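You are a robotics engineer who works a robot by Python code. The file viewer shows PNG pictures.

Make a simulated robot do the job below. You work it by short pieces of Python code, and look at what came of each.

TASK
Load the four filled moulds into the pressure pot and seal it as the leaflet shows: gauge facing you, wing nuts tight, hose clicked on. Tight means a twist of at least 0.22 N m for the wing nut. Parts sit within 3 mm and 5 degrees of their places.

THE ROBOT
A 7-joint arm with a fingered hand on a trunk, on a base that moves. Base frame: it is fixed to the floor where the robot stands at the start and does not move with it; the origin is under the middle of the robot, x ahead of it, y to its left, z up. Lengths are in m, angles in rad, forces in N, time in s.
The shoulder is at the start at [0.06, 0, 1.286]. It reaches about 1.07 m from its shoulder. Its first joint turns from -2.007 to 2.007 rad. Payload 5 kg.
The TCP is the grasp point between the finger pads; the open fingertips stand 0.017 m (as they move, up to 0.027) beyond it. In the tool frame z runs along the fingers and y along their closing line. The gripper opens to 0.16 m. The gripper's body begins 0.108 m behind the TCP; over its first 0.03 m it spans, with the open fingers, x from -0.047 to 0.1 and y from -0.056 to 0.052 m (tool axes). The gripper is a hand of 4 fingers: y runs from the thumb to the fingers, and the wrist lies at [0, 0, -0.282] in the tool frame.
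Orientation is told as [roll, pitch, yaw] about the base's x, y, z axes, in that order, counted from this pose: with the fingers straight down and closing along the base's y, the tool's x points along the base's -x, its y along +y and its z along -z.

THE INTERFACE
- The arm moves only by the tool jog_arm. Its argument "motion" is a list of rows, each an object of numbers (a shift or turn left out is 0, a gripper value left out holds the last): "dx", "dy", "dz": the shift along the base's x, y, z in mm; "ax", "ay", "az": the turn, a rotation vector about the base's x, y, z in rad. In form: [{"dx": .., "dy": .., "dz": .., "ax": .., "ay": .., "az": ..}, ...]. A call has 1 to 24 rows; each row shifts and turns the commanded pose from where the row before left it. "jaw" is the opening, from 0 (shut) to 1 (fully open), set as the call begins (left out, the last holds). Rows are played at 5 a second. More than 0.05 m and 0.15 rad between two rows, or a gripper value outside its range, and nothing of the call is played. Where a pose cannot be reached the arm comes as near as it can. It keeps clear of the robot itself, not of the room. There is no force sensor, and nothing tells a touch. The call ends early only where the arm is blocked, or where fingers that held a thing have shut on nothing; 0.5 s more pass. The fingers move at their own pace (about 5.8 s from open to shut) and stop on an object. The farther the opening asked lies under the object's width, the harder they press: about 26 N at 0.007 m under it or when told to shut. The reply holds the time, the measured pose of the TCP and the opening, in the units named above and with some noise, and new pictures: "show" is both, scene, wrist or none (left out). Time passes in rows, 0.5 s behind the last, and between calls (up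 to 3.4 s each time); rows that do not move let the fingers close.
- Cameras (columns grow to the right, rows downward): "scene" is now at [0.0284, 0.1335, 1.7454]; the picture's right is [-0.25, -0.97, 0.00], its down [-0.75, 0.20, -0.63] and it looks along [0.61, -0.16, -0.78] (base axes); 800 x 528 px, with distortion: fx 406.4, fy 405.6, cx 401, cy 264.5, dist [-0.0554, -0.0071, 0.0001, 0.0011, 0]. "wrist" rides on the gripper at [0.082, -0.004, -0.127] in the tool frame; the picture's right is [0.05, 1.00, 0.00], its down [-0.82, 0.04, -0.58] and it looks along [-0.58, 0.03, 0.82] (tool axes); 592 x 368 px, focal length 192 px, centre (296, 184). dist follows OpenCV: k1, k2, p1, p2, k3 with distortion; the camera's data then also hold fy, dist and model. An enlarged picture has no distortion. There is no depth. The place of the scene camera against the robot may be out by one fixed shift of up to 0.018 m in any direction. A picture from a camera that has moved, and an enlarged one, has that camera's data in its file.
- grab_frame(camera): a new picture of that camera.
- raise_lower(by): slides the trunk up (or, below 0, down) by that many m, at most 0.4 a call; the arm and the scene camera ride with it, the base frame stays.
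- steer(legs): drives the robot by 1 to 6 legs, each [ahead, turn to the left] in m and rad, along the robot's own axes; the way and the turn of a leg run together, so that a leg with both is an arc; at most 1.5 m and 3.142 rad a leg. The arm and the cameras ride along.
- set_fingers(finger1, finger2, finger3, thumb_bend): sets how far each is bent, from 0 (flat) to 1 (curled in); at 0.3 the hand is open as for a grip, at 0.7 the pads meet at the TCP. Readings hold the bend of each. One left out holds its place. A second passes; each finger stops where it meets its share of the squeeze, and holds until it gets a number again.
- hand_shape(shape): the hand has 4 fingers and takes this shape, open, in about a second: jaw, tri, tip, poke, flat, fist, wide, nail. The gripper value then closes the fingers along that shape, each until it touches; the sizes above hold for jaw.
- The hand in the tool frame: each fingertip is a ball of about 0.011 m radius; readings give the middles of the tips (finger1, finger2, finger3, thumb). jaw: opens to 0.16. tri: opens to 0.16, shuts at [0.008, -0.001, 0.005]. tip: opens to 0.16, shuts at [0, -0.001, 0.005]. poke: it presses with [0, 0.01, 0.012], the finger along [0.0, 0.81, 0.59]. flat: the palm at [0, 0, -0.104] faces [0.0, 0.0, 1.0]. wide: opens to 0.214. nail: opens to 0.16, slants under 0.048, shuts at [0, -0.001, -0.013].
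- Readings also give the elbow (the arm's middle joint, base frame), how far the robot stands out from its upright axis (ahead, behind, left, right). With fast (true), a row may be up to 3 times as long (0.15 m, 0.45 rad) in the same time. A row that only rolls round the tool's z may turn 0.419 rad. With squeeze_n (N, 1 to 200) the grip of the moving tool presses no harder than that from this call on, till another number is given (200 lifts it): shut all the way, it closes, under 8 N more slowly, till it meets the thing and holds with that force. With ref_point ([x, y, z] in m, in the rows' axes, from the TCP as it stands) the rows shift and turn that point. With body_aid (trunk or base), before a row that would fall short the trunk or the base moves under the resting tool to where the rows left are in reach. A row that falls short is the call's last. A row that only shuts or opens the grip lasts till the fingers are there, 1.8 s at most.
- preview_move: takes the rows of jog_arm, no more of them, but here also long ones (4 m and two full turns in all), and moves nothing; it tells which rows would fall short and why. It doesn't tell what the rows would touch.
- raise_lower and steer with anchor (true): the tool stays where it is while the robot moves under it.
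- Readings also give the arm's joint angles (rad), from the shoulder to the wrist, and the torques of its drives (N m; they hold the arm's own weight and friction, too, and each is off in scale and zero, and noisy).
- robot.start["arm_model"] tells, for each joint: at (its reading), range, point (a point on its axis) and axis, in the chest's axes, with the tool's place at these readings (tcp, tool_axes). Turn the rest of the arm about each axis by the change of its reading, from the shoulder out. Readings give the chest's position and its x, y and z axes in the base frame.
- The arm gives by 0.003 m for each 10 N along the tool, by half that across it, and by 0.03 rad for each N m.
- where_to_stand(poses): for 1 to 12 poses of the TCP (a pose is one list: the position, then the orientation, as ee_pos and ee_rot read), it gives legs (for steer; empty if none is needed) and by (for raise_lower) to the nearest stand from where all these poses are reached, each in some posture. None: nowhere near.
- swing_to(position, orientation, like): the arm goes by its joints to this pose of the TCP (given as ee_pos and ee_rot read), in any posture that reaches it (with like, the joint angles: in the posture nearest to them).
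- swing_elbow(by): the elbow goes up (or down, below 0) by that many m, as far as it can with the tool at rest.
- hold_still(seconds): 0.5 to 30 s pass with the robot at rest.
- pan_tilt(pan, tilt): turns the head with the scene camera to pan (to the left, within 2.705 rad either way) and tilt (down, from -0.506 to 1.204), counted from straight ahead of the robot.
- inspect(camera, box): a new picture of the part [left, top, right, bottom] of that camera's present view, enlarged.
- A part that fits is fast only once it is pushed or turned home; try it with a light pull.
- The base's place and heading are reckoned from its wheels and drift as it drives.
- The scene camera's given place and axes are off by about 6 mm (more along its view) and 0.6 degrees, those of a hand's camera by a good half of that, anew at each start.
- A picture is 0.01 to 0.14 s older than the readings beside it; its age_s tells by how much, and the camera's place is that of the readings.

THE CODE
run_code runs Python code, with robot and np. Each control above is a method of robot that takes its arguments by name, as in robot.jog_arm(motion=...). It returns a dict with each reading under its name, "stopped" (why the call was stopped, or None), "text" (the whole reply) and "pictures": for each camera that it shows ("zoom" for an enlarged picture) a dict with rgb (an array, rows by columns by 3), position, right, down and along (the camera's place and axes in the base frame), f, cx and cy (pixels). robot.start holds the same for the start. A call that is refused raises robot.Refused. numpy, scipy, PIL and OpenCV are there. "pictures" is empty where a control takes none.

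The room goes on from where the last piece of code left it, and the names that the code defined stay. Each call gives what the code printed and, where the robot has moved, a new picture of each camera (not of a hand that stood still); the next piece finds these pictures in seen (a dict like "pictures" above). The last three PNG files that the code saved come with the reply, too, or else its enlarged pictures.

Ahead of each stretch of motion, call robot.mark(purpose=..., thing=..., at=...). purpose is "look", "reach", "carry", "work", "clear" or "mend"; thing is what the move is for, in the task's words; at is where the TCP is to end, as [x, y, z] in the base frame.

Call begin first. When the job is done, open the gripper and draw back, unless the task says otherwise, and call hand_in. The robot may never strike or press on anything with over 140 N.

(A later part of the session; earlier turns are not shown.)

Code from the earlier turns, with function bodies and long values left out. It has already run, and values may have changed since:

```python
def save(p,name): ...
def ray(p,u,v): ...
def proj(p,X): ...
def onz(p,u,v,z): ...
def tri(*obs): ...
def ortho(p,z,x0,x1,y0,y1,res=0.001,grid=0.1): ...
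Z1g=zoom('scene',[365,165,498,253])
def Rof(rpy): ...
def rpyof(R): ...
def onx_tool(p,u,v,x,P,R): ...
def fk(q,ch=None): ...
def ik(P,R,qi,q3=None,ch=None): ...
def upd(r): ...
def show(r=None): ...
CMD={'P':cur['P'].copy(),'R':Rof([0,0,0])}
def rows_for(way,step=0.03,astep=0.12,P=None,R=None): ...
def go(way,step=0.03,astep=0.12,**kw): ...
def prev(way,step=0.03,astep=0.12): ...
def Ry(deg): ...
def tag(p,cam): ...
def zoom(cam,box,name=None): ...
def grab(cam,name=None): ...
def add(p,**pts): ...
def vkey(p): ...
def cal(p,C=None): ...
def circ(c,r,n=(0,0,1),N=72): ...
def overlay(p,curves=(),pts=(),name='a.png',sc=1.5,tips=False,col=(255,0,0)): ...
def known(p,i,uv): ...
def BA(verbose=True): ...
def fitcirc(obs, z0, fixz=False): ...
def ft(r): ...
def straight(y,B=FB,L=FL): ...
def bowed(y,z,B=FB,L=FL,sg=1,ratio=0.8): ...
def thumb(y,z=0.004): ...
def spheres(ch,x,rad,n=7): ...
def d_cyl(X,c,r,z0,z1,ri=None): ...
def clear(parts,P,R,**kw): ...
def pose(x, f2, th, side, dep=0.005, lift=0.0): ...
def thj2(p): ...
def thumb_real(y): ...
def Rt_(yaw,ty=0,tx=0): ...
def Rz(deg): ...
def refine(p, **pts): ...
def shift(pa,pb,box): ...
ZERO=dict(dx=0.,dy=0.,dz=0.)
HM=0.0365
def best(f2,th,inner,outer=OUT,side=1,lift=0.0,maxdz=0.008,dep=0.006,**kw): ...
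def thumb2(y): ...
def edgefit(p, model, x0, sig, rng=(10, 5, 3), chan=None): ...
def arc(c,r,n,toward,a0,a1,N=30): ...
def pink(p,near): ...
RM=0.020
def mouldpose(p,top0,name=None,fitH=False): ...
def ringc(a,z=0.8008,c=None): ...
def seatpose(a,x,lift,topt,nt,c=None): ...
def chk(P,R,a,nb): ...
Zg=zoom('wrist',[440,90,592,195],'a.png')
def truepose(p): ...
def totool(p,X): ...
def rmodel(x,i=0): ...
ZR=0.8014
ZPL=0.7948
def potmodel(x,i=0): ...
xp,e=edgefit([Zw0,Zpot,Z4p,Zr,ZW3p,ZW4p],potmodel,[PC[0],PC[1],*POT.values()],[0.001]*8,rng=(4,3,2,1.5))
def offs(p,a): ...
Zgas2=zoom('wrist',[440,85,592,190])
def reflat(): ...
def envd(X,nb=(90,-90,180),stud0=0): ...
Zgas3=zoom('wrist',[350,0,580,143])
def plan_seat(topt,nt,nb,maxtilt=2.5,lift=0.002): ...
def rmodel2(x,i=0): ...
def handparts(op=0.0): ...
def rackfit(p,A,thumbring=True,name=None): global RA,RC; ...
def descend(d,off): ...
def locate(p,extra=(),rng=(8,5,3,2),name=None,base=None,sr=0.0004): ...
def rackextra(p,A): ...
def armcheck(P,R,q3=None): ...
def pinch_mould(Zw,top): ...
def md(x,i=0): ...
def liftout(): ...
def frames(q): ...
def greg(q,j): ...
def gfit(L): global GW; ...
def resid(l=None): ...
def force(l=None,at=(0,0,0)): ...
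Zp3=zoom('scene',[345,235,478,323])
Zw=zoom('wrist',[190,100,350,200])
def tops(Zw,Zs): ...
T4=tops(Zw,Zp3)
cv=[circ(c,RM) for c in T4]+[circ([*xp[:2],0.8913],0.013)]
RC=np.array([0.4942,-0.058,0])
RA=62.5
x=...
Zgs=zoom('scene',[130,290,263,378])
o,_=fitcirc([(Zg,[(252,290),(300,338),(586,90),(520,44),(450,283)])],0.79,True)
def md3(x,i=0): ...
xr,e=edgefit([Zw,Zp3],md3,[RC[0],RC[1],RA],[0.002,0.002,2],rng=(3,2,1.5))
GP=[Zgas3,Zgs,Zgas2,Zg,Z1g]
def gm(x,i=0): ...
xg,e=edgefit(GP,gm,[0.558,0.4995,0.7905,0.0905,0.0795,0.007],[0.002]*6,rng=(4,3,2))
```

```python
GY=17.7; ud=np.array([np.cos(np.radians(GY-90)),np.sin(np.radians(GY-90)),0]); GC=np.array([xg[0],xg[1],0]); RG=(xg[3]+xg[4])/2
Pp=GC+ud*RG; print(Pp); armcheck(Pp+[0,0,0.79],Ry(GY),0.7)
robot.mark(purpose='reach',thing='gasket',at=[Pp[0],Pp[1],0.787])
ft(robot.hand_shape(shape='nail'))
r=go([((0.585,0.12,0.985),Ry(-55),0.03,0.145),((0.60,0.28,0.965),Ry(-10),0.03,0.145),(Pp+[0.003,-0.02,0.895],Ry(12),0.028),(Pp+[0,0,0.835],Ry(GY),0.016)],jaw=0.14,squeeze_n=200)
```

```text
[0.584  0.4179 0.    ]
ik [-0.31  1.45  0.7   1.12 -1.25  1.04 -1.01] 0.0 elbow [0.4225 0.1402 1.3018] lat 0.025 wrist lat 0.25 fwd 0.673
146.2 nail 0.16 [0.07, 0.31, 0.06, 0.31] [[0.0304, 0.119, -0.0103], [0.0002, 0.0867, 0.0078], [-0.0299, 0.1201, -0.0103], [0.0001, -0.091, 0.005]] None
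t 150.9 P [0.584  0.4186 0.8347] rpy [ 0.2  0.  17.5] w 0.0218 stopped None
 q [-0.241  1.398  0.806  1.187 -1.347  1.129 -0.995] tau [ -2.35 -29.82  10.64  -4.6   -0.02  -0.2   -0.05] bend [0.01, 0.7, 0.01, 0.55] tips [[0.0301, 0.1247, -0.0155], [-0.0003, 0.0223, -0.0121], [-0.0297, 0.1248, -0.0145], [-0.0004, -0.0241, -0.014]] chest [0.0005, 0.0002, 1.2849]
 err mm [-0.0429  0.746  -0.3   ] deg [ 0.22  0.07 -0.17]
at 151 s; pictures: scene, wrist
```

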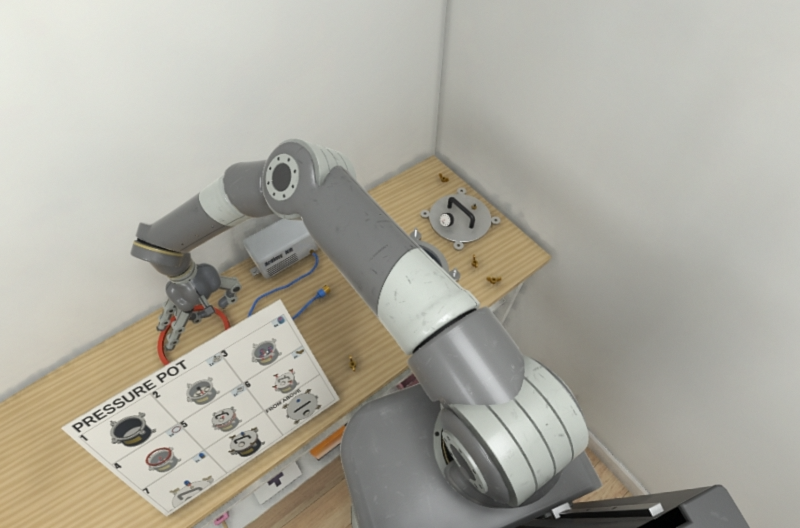

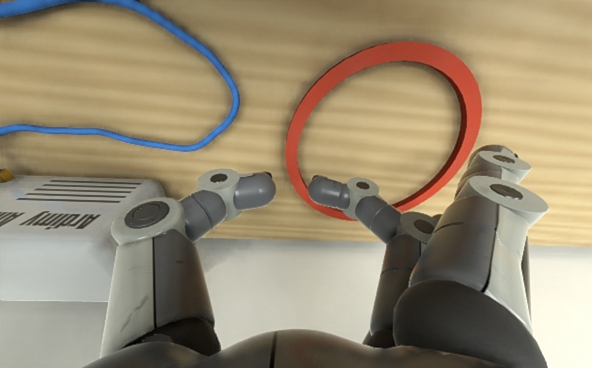

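```python
Zw=zoom('wrist',[200,30,510,223]); Zt=zoom('wrist',[225,145,365,232]); Zs=zoom('scene',[140,260,273,348])
GP=[Zw]; xg2,e=edgefit(GP,gm,xg,[0.002,0.002,0.001,0.0005,0.0005,0.001],rng=(4,3,2)); print(xg2,e,truepose(Zw)[0]-CMD['P'])
overlay(Zw,gm(xg2),name='a.png'); overlay(Zt,tips=True,name='b.png'); overlay(Zs,tips=True,name='c.png')
```

```text
[0.557  0.5009 0.7902 0.0912 0.0796 0.0077] (215, 0.2) [-0.0018  0.0029  0.0014]
at 151 s; pictures: a.png, b.png, c.png
```

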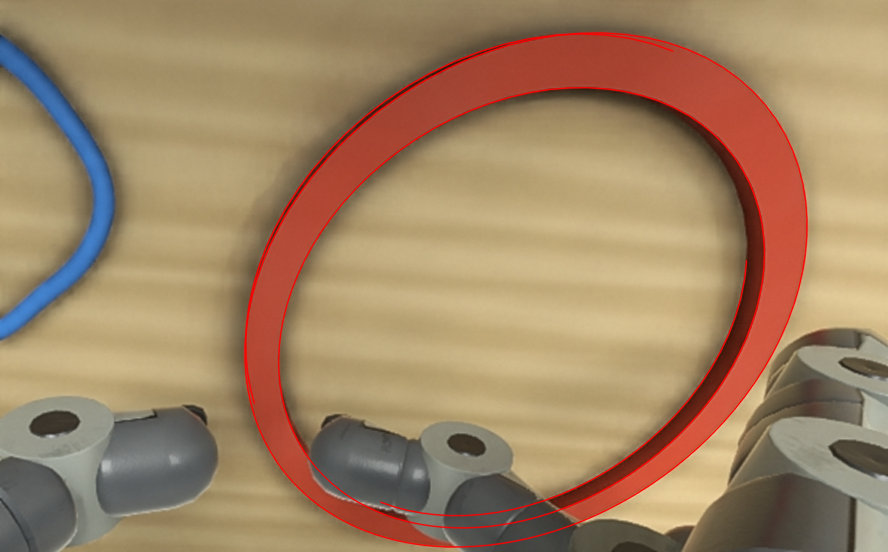

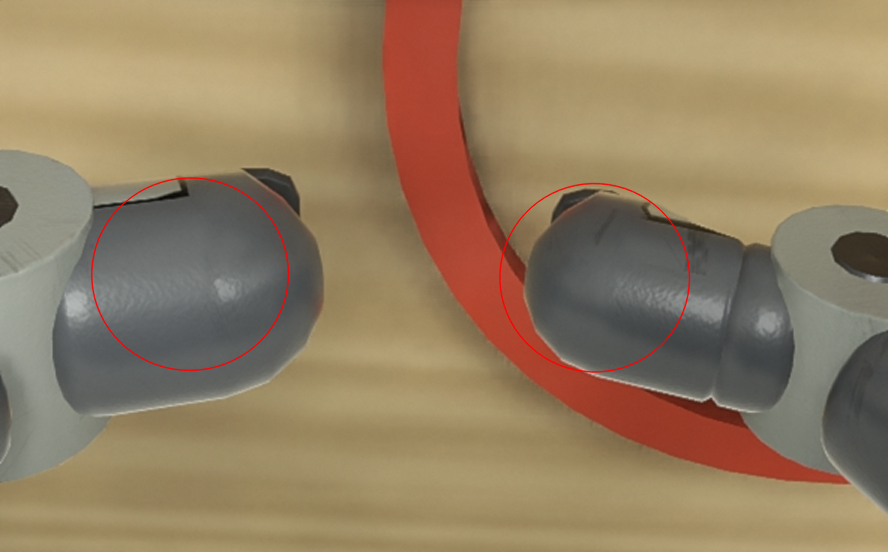

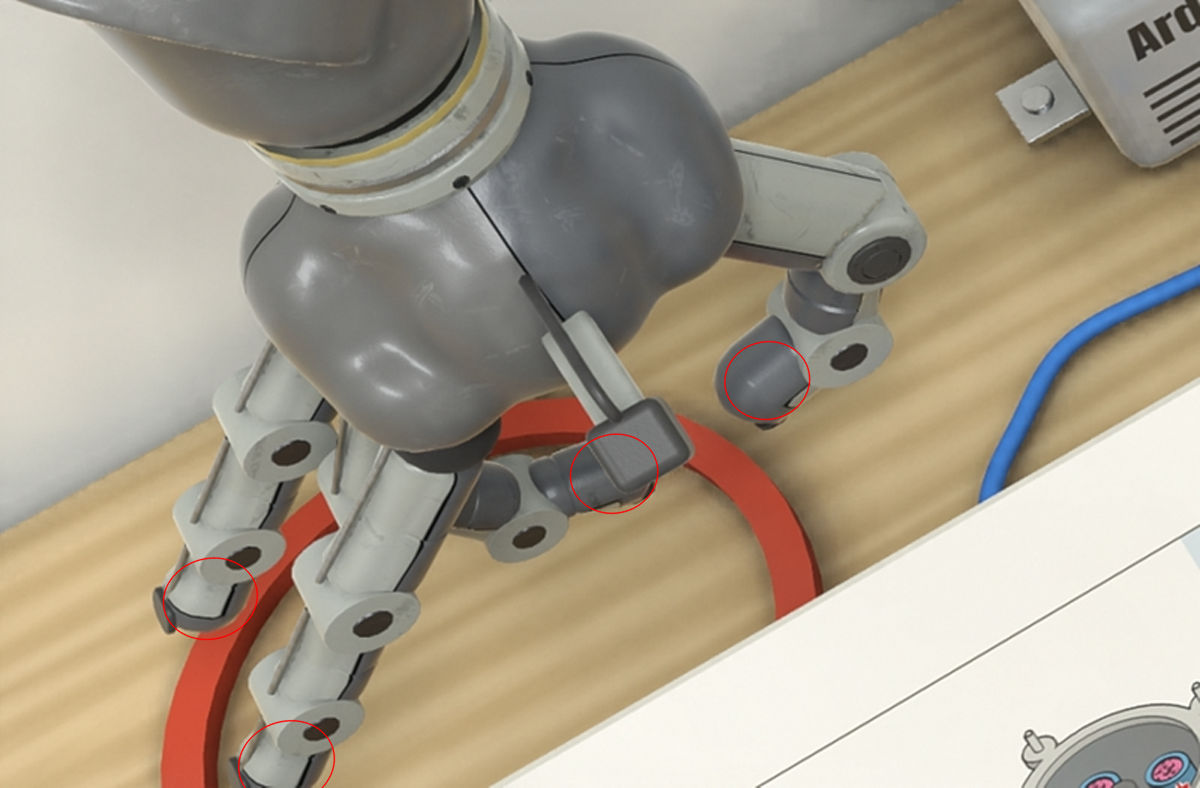

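```python
P_,R_=truepose(Zw); gt=R_.T@(np.array([xg2[0],xg2[1],0.7835])-P_); print('gasket centre in tool',gt)
T=CMD['P']+CMD['R']@(gt-np.array([0,RG+0.002,0.0045]))
r=go([(T+[0,0,0.012],None,0.013),(T,None,0.004)]); print(force())
Zw=zoom('wrist',[200,30,560,254]); Zt=zoom('wrist',[225,145,365,232],'b.png'); Zs=zoom('scene',[140,270,273,358],'c.png')
GP=[Zw]; xg3,e=edgefit(GP,gm,xg2,[0.002,0.002,0.001,0.0001,0.0001,0.0001],rng=(6,4,3,2)); print(xg3,e,totool(Zw,xg3[:3])); overlay(Zw,gm(xg3),name='a.png')
```

```text
gasket centre in tool [-0.      0.0839  0.0532]
t 152.5 P [0.5853 0.414  0.7879] rpy [ 0.3 -0.1 17.5] w 0.0218 stopped None
 q [-0.26   1.482  0.773  1.127 -1.349  1.072 -0.991] tau [ -2.53 -29.61  10.5   -5.3   -0.05  -0.23  -0.02] bend [0.01, 0.7, 0.01, 0.55] tips [[0.0301, 0.1247, -0.0155], [-0.0003, 0.0223, -0.0121], [-0.0297, 0.1248, -0.0145], [-0.0004, -0.0241, -0.014]] chest [0.0005, 0.0001, 1.2849]
 err mm [ 0.1564 -0.5632  1.6153] deg [ 0.36 -0.01 -0.17]
(array([-0.4, -0.2,  0.5]), 2.0)
[0.556  0.5001 0.79   0.0912 0.0796 0.0076] (188, 0.23) [-0.0007  0.0895 -0.002 ]
at 152 s; pictures: scene, wrist, b.png, c.png, a.png
```

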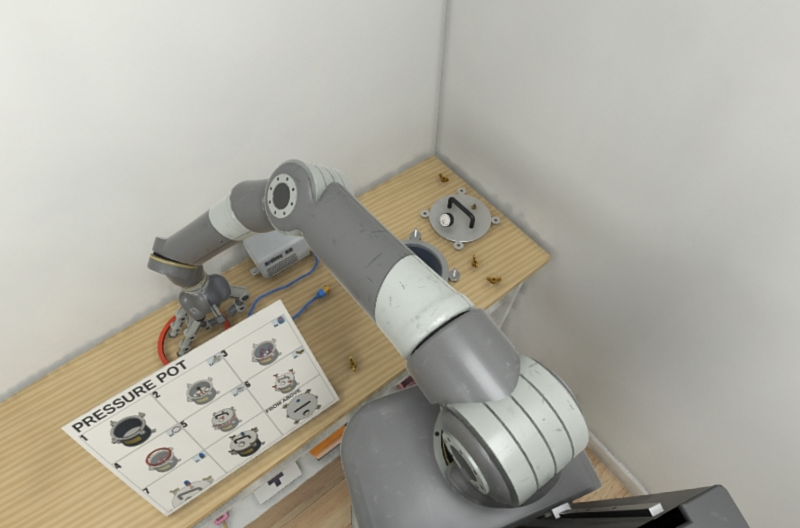

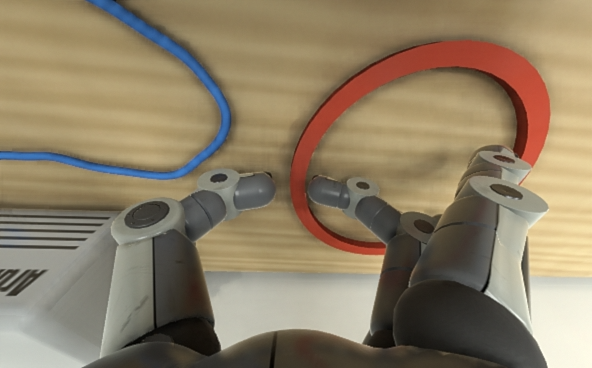

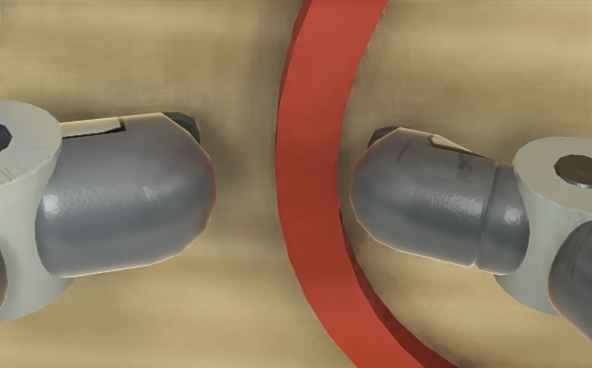

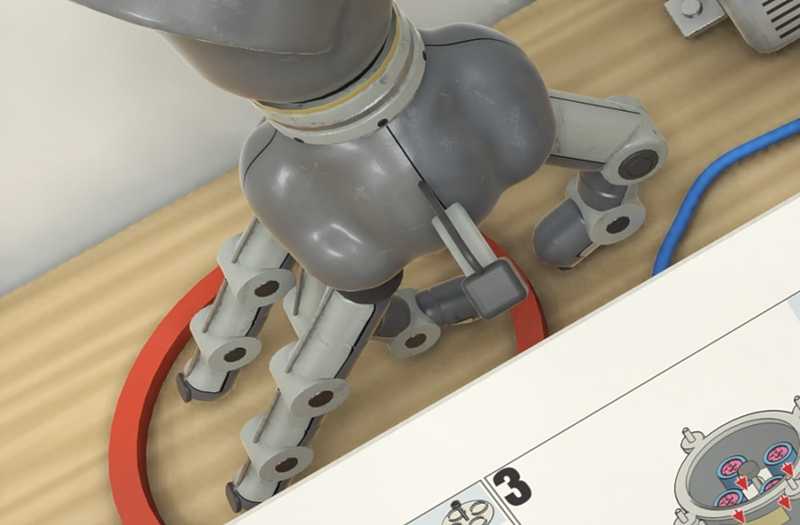

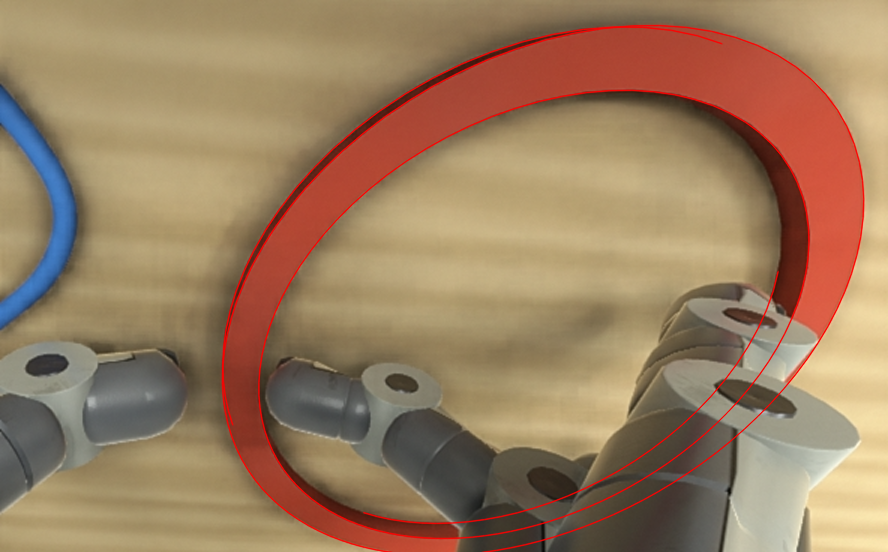

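```python
r=go([(CMD['P']+CMD['R']@np.array([-0.0005,0.002,0.003]),None,0.002)]); print(force(),resid().round(2))
Zw=zoom('wrist',[200,30,560,254]); Zt2=zoom('wrist',[225,145,365,232],'b.png'); print(shift(Zt,Zt2,(60,105,215,200)),shift(Zt,Zt2,(355,120,500,200)))
GP=[Zw]; xg3,e=edgefit(GP,gm,xg2,[0.002,0.002,0.001,0.0001,0.0001,0.0001],rng=(6,4,3,2)); print(xg3,e,totool(Zw,xg3[:3]))
```

```text
t 153.3 P [0.585  0.4168 0.7834] rpy [ 0.2 -0.1 17.5] w 0.0218 stopped None
 q [-0.267  1.489  0.771  1.115 -1.349  1.072 -0.991] tau [ -3.29 -29.72  10.12  -5.75   0.03  -0.13  -0.18] bend [0.01, 0.7, 0.01, 0.55] tips [[0.0301, 0.1247, -0.0155], [-0.0003, 0.0223, -0.0121], [-0.0297, 0.1248, -0.0145], [-0.0004, -0.0241, -0.014]] chest [0.0005, 0.0003, 1.2849]
 err mm [-0.0118  0.1795  0.1153] deg [ 0.25 -0.04 -0.17]
(array([-0.1, -0.1,  0.1]), 2.6) [-0.37  0.31  0.05 -0.68  0.01  0.01 -0.08]
(array([0.0284, 0.0124], dtype=float32), 0.98) (array([-0.002 ,  0.0146], dtype=float32), 0.95)
[0.5583 0.5006 0.7897 0.0911 0.0796 0.0077] (185, 0.25) [-0.0006  0.0866 -0.0054]
at 153 s; pictures: scene, wrist, b.png
```

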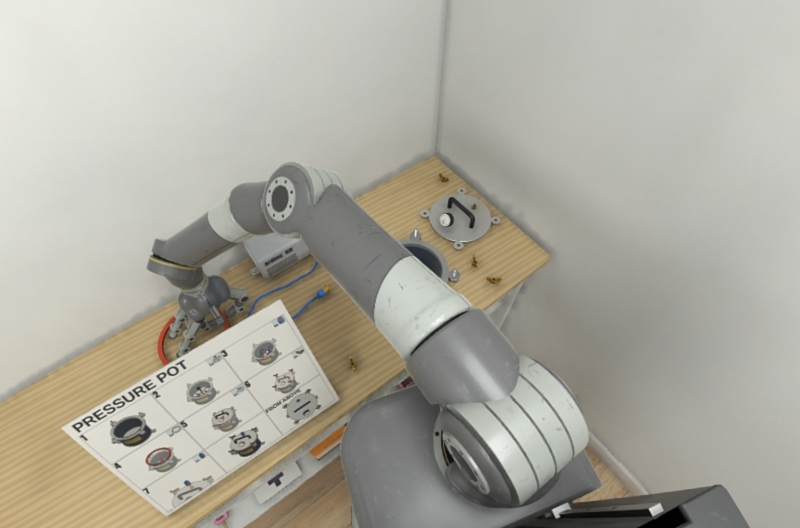

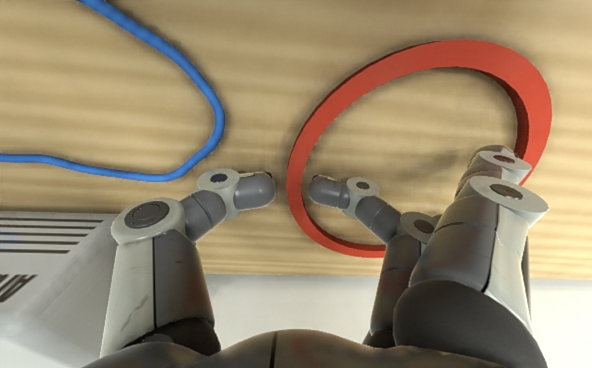

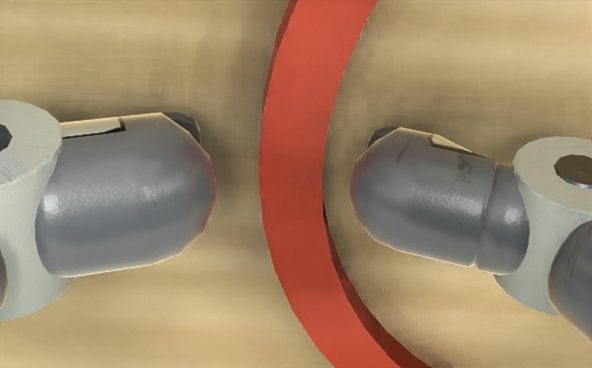

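```python
r=go([(CMD['P']+[0,0,-0.003],None,0.0016)]); print(force(),resid().round(2))
Zw=zoom('wrist',[200,30,560,254]); Zt2=zoom('wrist',[225,145,365,232],'b.png'); print(shift(Zt,Zt2,(60,105,215,200)),shift(Zt,Zt2,(355,120,500,200)))
GP=[Zw]; xg3,e=edgefit(GP,gm,xg2,[0.002,0.002,0.001,0.0001,0.0001,0.0001],rng=(6,4,3,2)); print(xg3,e,totool(Zw,xg3[:3]))
```

```text
t 154.1 P [0.5857 0.4175 0.7813] rpy [ 0.3 -0.1 17.5] w 0.0218 stopped None
 q [-0.271  1.497  0.77   1.107 -1.347  1.07  -0.995] tau [ -3.54 -29.36  10.14  -5.47   0.08  -0.09  -0.12] bend [0.01, 0.7, 0.01, 0.55] tips [[0.0301, 0.1247, -0.0155], [-0.0003, 0.0223, -0.0121], [-0.0297, 0.1248, -0.0145], [-0.0004, -0.0241, -0.014]] chest [0.0005, 0.0003, 1.2849]
 err mm [0.6882 0.8795 1.0153] deg [ 0.36 -0.01 -0.17]
(array([ 0.2, -0.2,  0.5]), 2.0) [-0.62  0.67  0.11 -0.42  0.06  0.04 -0.02]
(array([0.0123, 0.024 ], dtype=float32), 0.97) (array([-0.0232,  0.0131], dtype=float32), 0.82)
[0.5568 0.5008 0.79   0.0912 0.0796 0.0077] (169, 0.24) [ 0.0002  0.0869 -0.009 ]
at 154 s; pictures: scene, wrist, b.png
```

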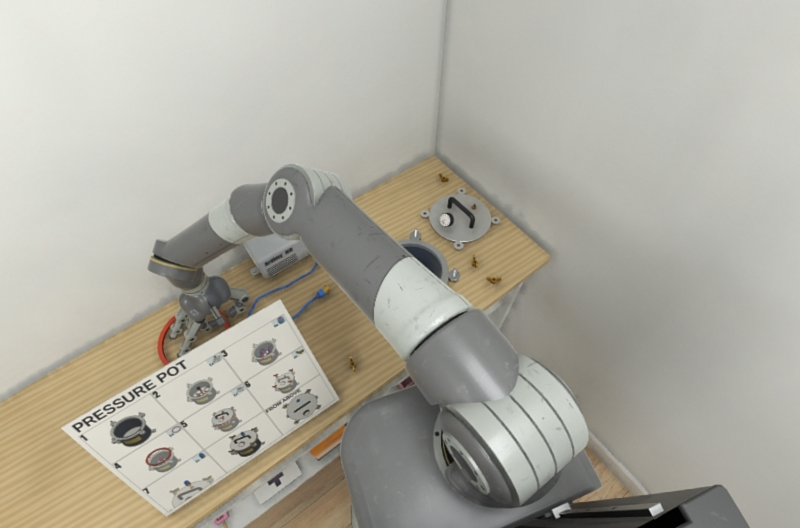

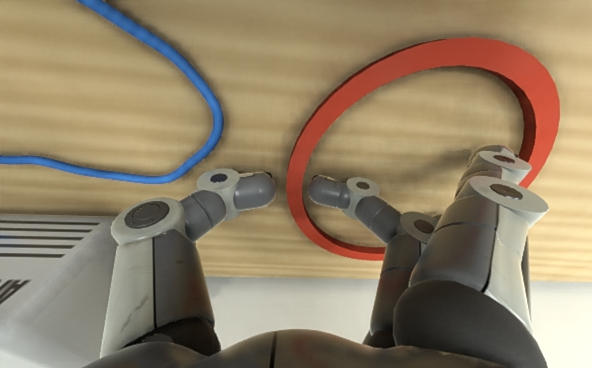

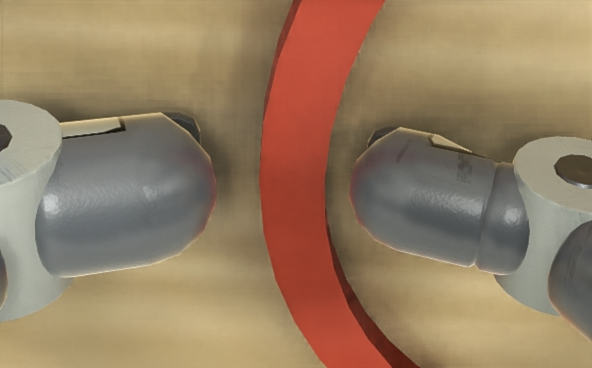

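```python
r=go([(CMD['P']+[0,0,-0.002],None,0.0021)]); print(force(),resid().round(2))
Zw=zoom('wrist',[200,30,560,254]); Zt2=zoom('wrist',[225,145,365,232],'b.png'); print(shift(Zt,Zt2,(60,105,215,200)),shift(Zt,Zt2,(355,120,500,200)))
GP=[Zw]; xg3,e=edgefit(GP,gm,xg2,[0.002,0.002,0.001,0.0001,0.0001,0.0001],rng=(6,4,3,2)); print(xg3,e,totool(Zw,xg3[:3]))
```

```text
t 154.6 P [0.585  0.4162 0.7792] rpy [ 0.3  0.  17.5] w 0.0221 stopped None
 q [-0.272  1.501  0.77   1.1   -1.347  1.07  -0.998] tau [ -2.51 -29.55   9.64  -5.25  -0.02  -0.2   -0.14] bend [0.01, 0.7, 0.01, 0.55] tips [[0.0301, 0.1247, -0.0155], [-0.0003, 0.0223, -0.0121], [-0.0297, 0.1248, -0.0145], [-0.0004, -0.0241, -0.014]] chest [0.0004, 0.0003, 1.2849]
 err mm [-0.0118 -0.4205  0.9153] deg [ 0.33  0.1  -0.17]
(array([-0.4,  0. ,  1. ]), 1.2) [ 0.41  0.53 -0.36 -0.19 -0.04 -0.06 -0.04]
(array([0.15  , 0.2066], dtype=float32), 0.97) (array([-0.7817,  0.3639], dtype=float32), 0.7)
[0.5569 0.5003 0.7903 0.0912 0.0796 0.0077] (164, 0.24) [ 0.0005  0.0868 -0.0108]
at 155 s; pictures: scene, wrist, b.png
```

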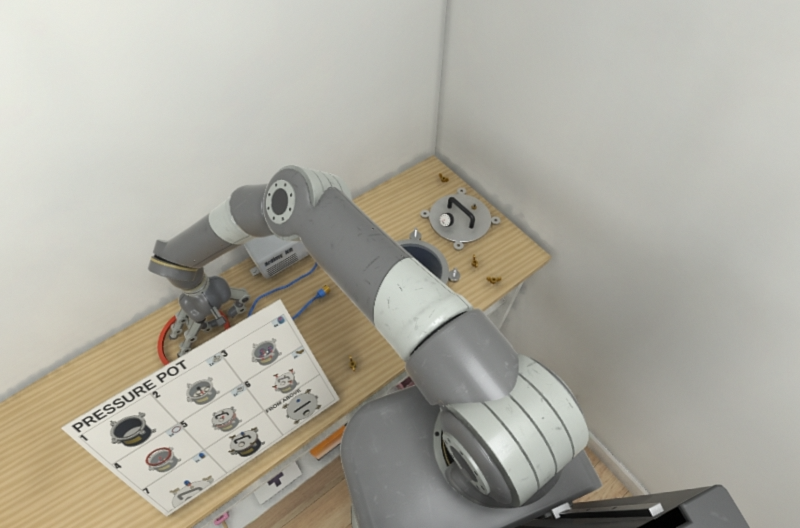

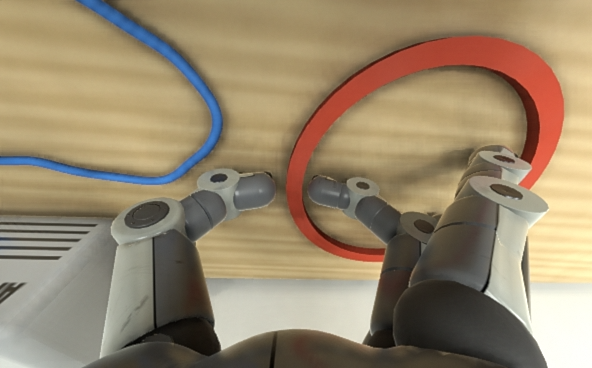

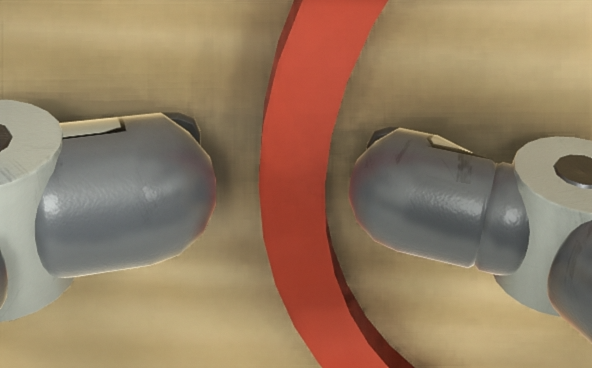

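```python
r=upd(robot.jog_arm(motion=[ZERO]*3,jaw=0.0,squeeze_n=18)); show(); print(force())
Zt2=zoom('wrist',[225,145,365,232],'b.png')
def gm5(x,i=0):
    n=np.array([x[3],x[4],1.]); n/=np.linalg.norm(n); c=np.array(x[:3]); tw=cal(GP[i])['position']-c
    return [circ(c,0.0912,n,N=100),circ(c,0.0796,n,N=100),arc(c-n*0.0077,0.0912,n,tw,-60,60),arc(c-n*0.0077,0.0796,n,tw,110,250)]
Zw=zoom('wrist',[200,20,580,256]); GP=[Zw]; g5,e=edgefit(GP,gm5,[*xg3[:3],0,0],[0.003,0.003,0.003,0.03,0.03],rng=(10,6,4,3,2)); print(g5,e,totool(Zw,g5[:3])); overlay(Zw,gm5(g5),name='a.png')
```

```text
t 156.5 P [0.5852 0.4175 0.7795] rpy [ 0.7 -0.2 17.5] w 0.0052 stopped None
 q [-0.267  1.501  0.773  1.103 -1.344  1.063 -1.   ] tau [ -1.43 -28.58   8.73  -4.59  -0.21   0.04  -0.17] bend [0.08, 0.74, 0.09, 0.59] tips [[0.0303, 0.1175, -0.0084], [0.0006, 0.0121, -0.0129], [-0.0293, 0.1168, -0.0086], [-0.0003, -0.0163, -0.0135]] chest [0.0003, 0.0002, 1.2849]
(array([-0.5,  1.5,  2.5]), 2.0)
[0.5581 0.4976 0.7895 0.0001 0.0033] (176, 0.24) [ 0.001   0.0837 -0.0094]
at 156 s; pictures: scene, wrist, b.png, a.png
```

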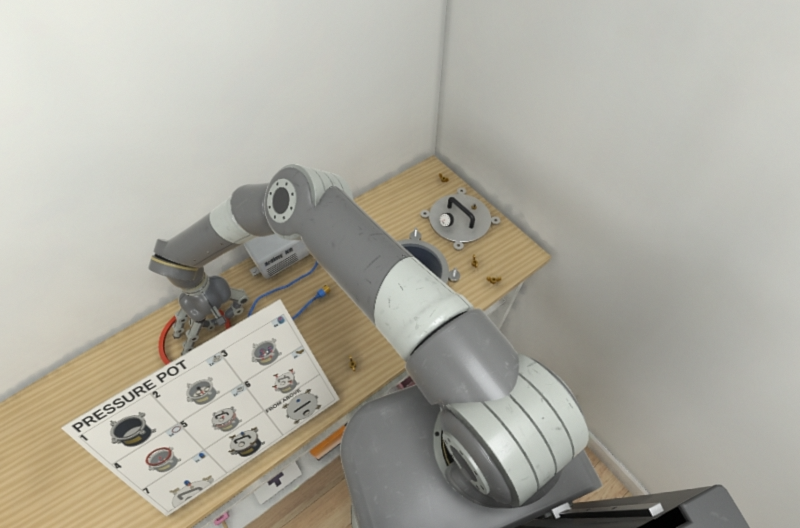

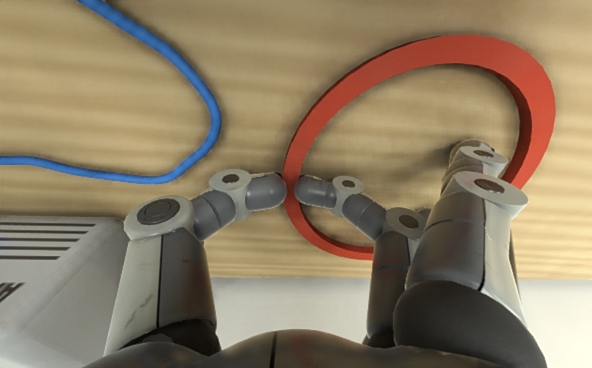

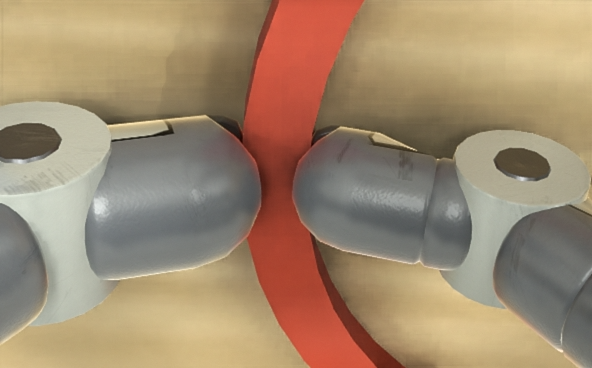

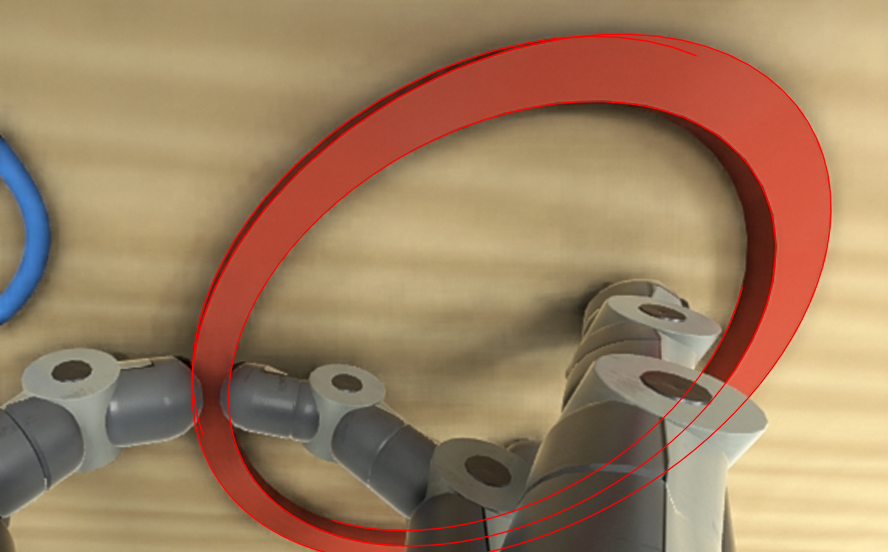

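```python
PCc=np.array([xp[0],xp[1],0])
robot.mark(purpose='carry',thing='gasket',at=(PCc+ud*0.0837+[0,0,0.90]).tolist())
r=go([(CMD['P']+[0,0,0.008],None,0.004),(CMD['P']+[0,0,0.04],None,0.008)]); print(force())
Zw=zoom('wrist',[200,20,580,256]); GP=[Zw]; g6,e=edgefit(GP,gm5,g5+[0,0,0.037,0,0],[0.003,0.003,0.005,0.05,0.05],rng=(25,15,10,6,4,3,2)); print(g6,np.degrees(g6[3:]),e,totool(Zw,g6[:3])); overlay(Zw,gm5(g6),name='a.png')
```

```text
t 158.3 P [0.5862 0.4148 0.8184] rpy [ 0.2 -0.1 17.4] w 0.0028 stopped None
 q [-0.241  1.433  0.801  1.166 -1.36   1.11  -0.993] tau [ -3.67 -30.34  10.85  -5.18   0.11  -0.22  -0.09] bend [0.13, 0.74, 0.13, 0.6] tips [[0.0293, 0.111, -0.0039], [0.0009, 0.0111, -0.0122], [-0.0301, 0.1123, -0.0053], [0.0001, -0.016, -0.0125]] chest [0.0001, -0.0004, 1.2869]
 err mm [ 1.1882 -1.8205  0.1153] deg [ 0.24  0.01 -0.28]
(array([ 0.2, -0.6, -0.7]), 1.0)
[ 0.5563  0.493   0.8173 -0.0435 -0.0432] [-2.4929 -2.4772] (88, 0.69) [0.0057 0.0824 0.0006]
at 158 s; pictures: scene, wrist, a.png
```

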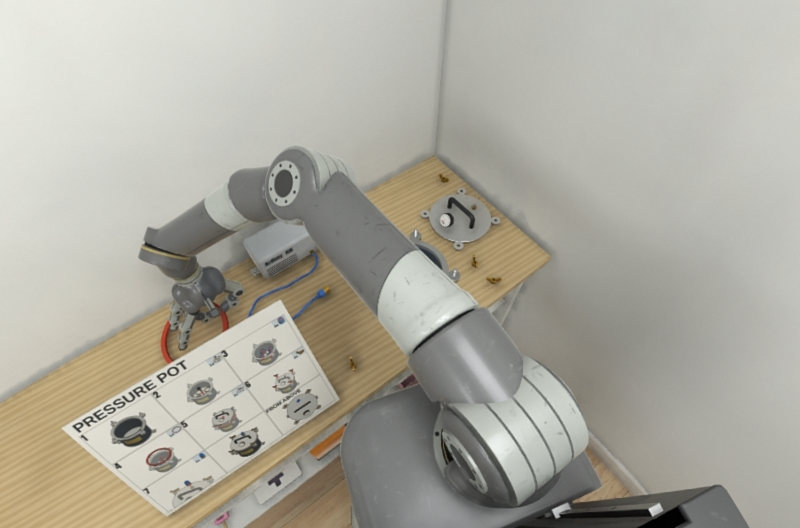

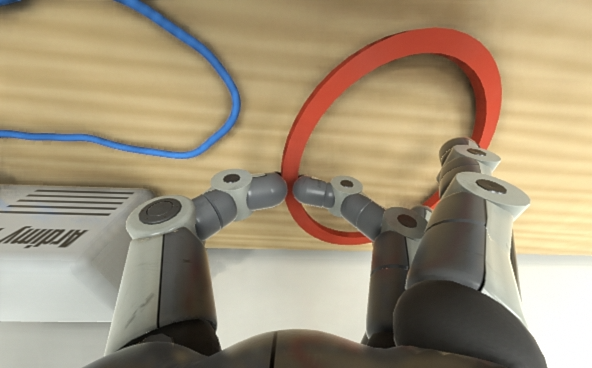

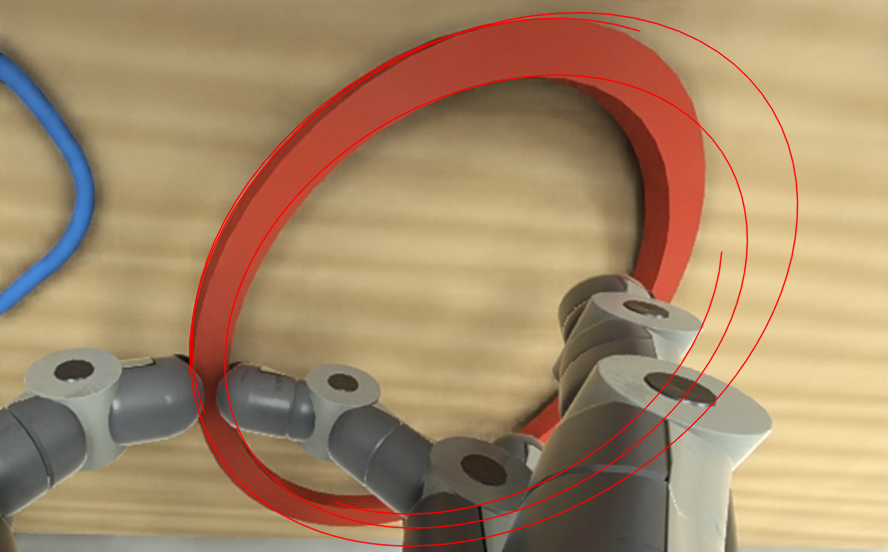

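```python
Zs=zoom('scene',[135,265,268,365]); GP=[Zw]
t=np.tan(np.radians(12.5))
g6,e=edgefit(GP,gm5,[g5[0]+0.001,g5[1]-0.003,0.809,-ud[0]*t,-ud[1]*t],[0.003,0.003,0.005,0.05,0.05],rng=(15,10,6,4,3,2)); print(g6,np.degrees(g6[3:]),e,totool(Zw,g6[:3])); overlay(Zw,gm5(g6),name='a.png')
n=np.array([g6[3],g6[4],1]);n/=np.linalg.norm(n); print('lowest',circ(g6[:3]-n*0.0077,0.0912,n)[:,2].min())
overlay(Zs,gm5(g6)[:2],name='b.png'); Zt2=zoom('wrist',[225,145,365,232],'c.png')
```

```text
[ 0.5571  0.4927  0.8074 -0.0853  0.1946] [-4.8864 11.1479] (193, 0.25) [0.0051 0.0818 0.0105]
lowest 0.7809553947656006
at 158 s; pictures: a.png, b.png, c.png
```

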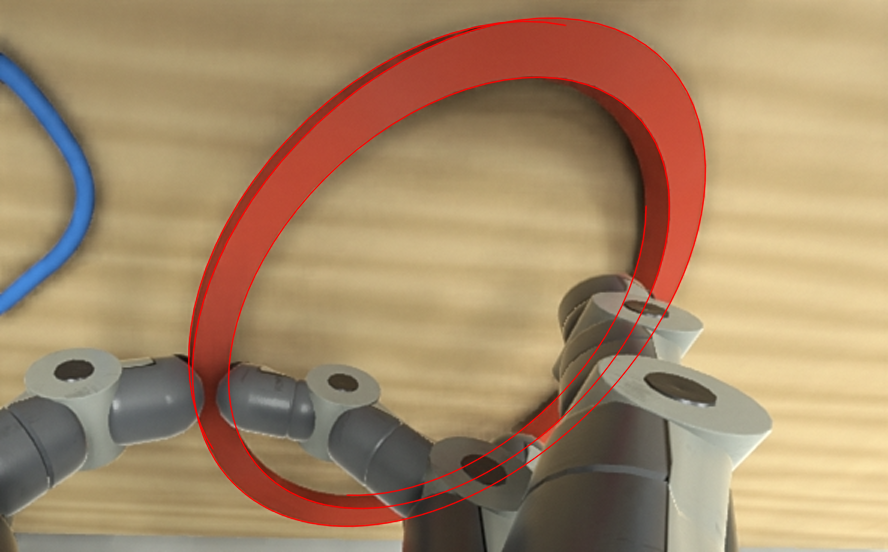

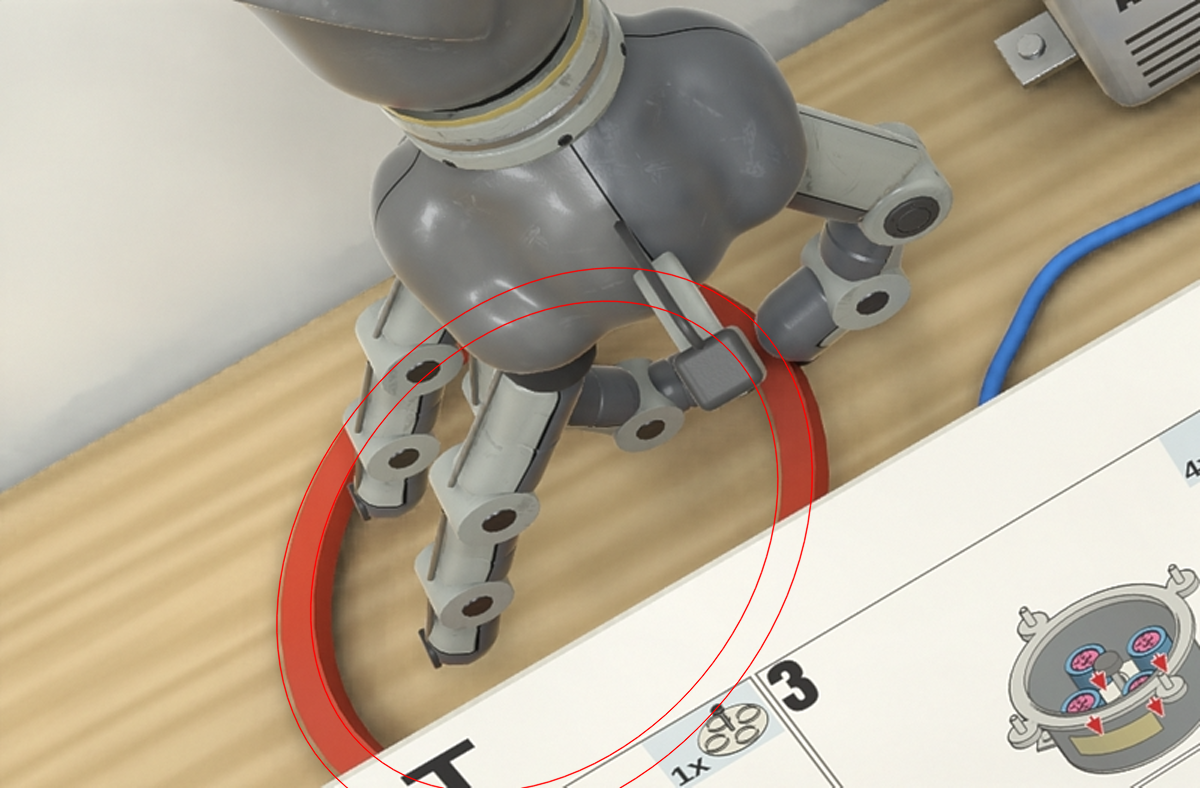

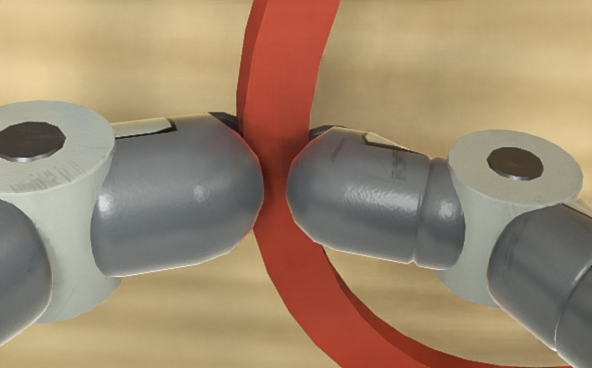

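```python
robot.mark(purpose='mend',thing='gasket',at=[0.557,0.495,0.80])
r=go([(CMD['P']+[0,0,-0.03],None,0.01),(CMD['P']+[0,0,-0.038],None,0.004)])
P0=CMD['P'].copy()
r=go([(P0+[0,0,0.0005],None,0.0002),(P0+[0,0,0.015],None,0.008),(P0-ud*0.02+[0,0,0.05],None,0.02)],jaw=0.14,squeeze_n=200)
ft(robot.hand_shape(shape='jaw'))
r=go([((0.557,0.495,0.828),None,0.006)],jaw=0.62)
Zw=zoom('wrist',[130,40,470,251]); GP=[Zw]; g7,e=edgefit(GP,gm5,[0.557,0.495,0.79,0,0],[0.004,0.004,0.001,0.001,0.001],rng=(15,10,6,4,3,2)); print(g7,e,totool(Zw,g7[:3])); overlay(Zw,gm5(g7),name='a.png',tips=True)
```

```text
t 159.8 P [0.5857 0.4187 0.7848] rpy [ 1.7 -0.2 17.8] w 0.0018 stopped None
 q [-0.251  1.497  0.791  1.115 -1.351  1.059 -1.004] tau [ -2.1  -25.31   6.34  -3.95  -0.64   0.3   -0.04] bend [0.19, 0.74, 0.2, 0.6] tips [[0.0307, 0.1037, -0.0005], [-0.0001, 0.0103, -0.0116], [-0.0298, 0.1034, 0.0004], [0.0001, -0.016, -0.0125]] chest [-0.0005, -0.0001, 1.2866]
 err mm [0.6882 2.0795 4.5153] deg [1.65 0.29 0.07]
t 162.9 P [0.5791 0.4363 0.8329] rpy [ 0.1 -0.2 17.6] w 0.0222 stopped None
 q [-0.278  1.422  0.812  1.145 -1.36   1.143 -0.988] tau [ -3.2  -29.27  10.    -5.77   0.06  -0.2   -0.06] bend [0.02, 0.7, 0.02, 0.55] tips [[0.0301, 0.1243, -0.015], [-0.0002, 0.0211, -0.0122], [-0.0303, 0.1249, -0.0152], [0.0008, -0.024, -0.0125]] chest [-0.0006, -0.0006, 1.2869]
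 err mm [0.1688 0.6262 2.6153] deg [ 0.18 -0.18 -0.11]
163.8 jaw 0.1594 [0.29, 0.31, 0.29, 0.32] [[0.0294, 0.0918, 0.006], [-0.0001, 0.0879, 0.0067], [-0.0304, 0.0924, 0.005], [0.0006, -0.0879, 0.0062]] None
t 166.5 P [0.5573 0.4949 0.8272] rpy [ 0.1 -0.1 17.6] w 0.0987 stopped None
 q [-0.417  1.47   0.805  0.995 -1.332  1.196 -0.998] tau [ -2.37 -31.11   9.94  -5.49   0.01  -0.2   -0.09] bend [0.46, 0.45, 0.45, 0.45] tips [[0.0306, 0.0591, 0.0072], [0.0005, 0.0601, 0.0067], [-0.0303, 0.0595, 0.0066], [-0.0002, -0.0621, 0.0043]] chest [-0.0006, -0.0007, 1.2869]
 err mm [ 0.3 -0.1 -0.8] deg [ 0.14 -0.07 -0.11]
[ 0.555   0.4949  0.7904 -0.0002 -0.0001] (182, 0.24) [ 0.0025 -0.0008  0.0392]
at 167 s; pictures: scene, wrist, a.png
```

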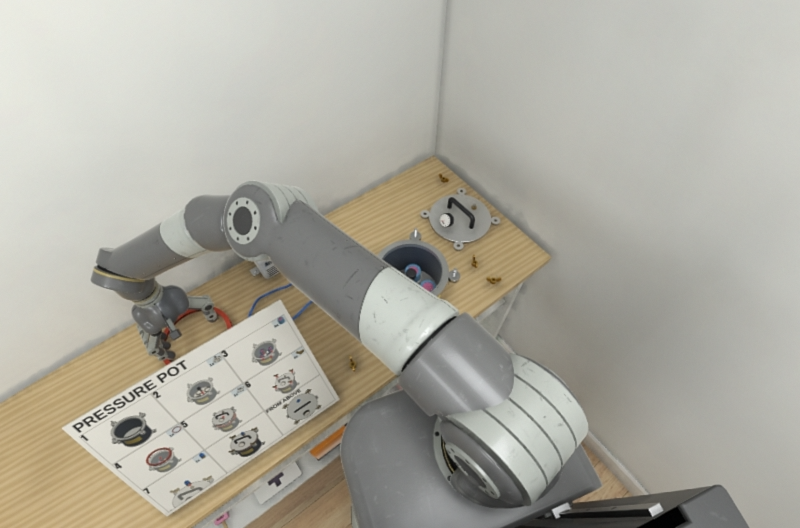

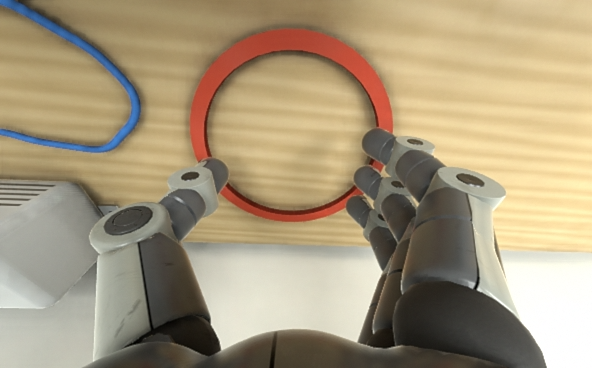

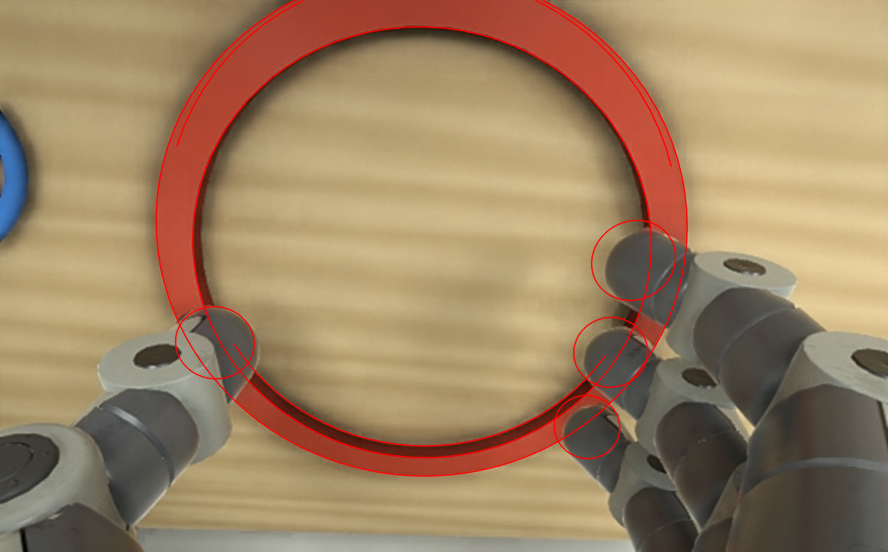

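```python
gt=totool(Zw,g7[:3]); T=CMD['P']+CMD['R']@(gt-np.array([0,0.0018,0.009]))
robot.mark(purpose='reach',thing='gasket',at=T.tolist())
r=go([(T+[0,0,0.01],None,0.01),(T,None,0.004)]); print(force())
Zw=zoom('wrist',[110,60,490,296]); GP=[Zw]; g8,e=edgefit(GP,gm5,g7,[0.004,0.004,0.001,0.001,0.001],rng=(8,6,4,3,2)); print(g8,e,totool(Zw,g8[:3])); overlay(Zw,gm5(g8),name='a.png',tips=True)
```

```text
t 168.2 P [0.5558 0.4914 0.798 ] rpy [ 0.2 -0.1 17.6] w 0.0987 stopped None
 q [-0.426  1.518  0.791  0.969 -1.33   1.155 -0.991] tau [ -2.4  -29.9    9.44  -5.19   0.04  -0.38  -0.08] bend [0.46, 0.45, 0.45, 0.45] tips [[0.0306, 0.0591, 0.0072], [0.0005, 0.0601, 0.0067], [-0.0303, 0.0595, 0.0066], [-0.0002, -0.0621, 0.0043]] chest [-0.0007, -0.0008, 1.2869]
 err mm [ 0.35   -0.3691  0.2213] deg [ 0.25 -0.04 -0.11]
(array([-0.4, -0.7,  2.4]), 1.8)
[ 0.555   0.4949  0.7888 -0.0001 -0.0002] (155, 0.24) [-0.0006  0.002   0.009 ]
at 168 s; pictures: scene, wrist, a.png
```

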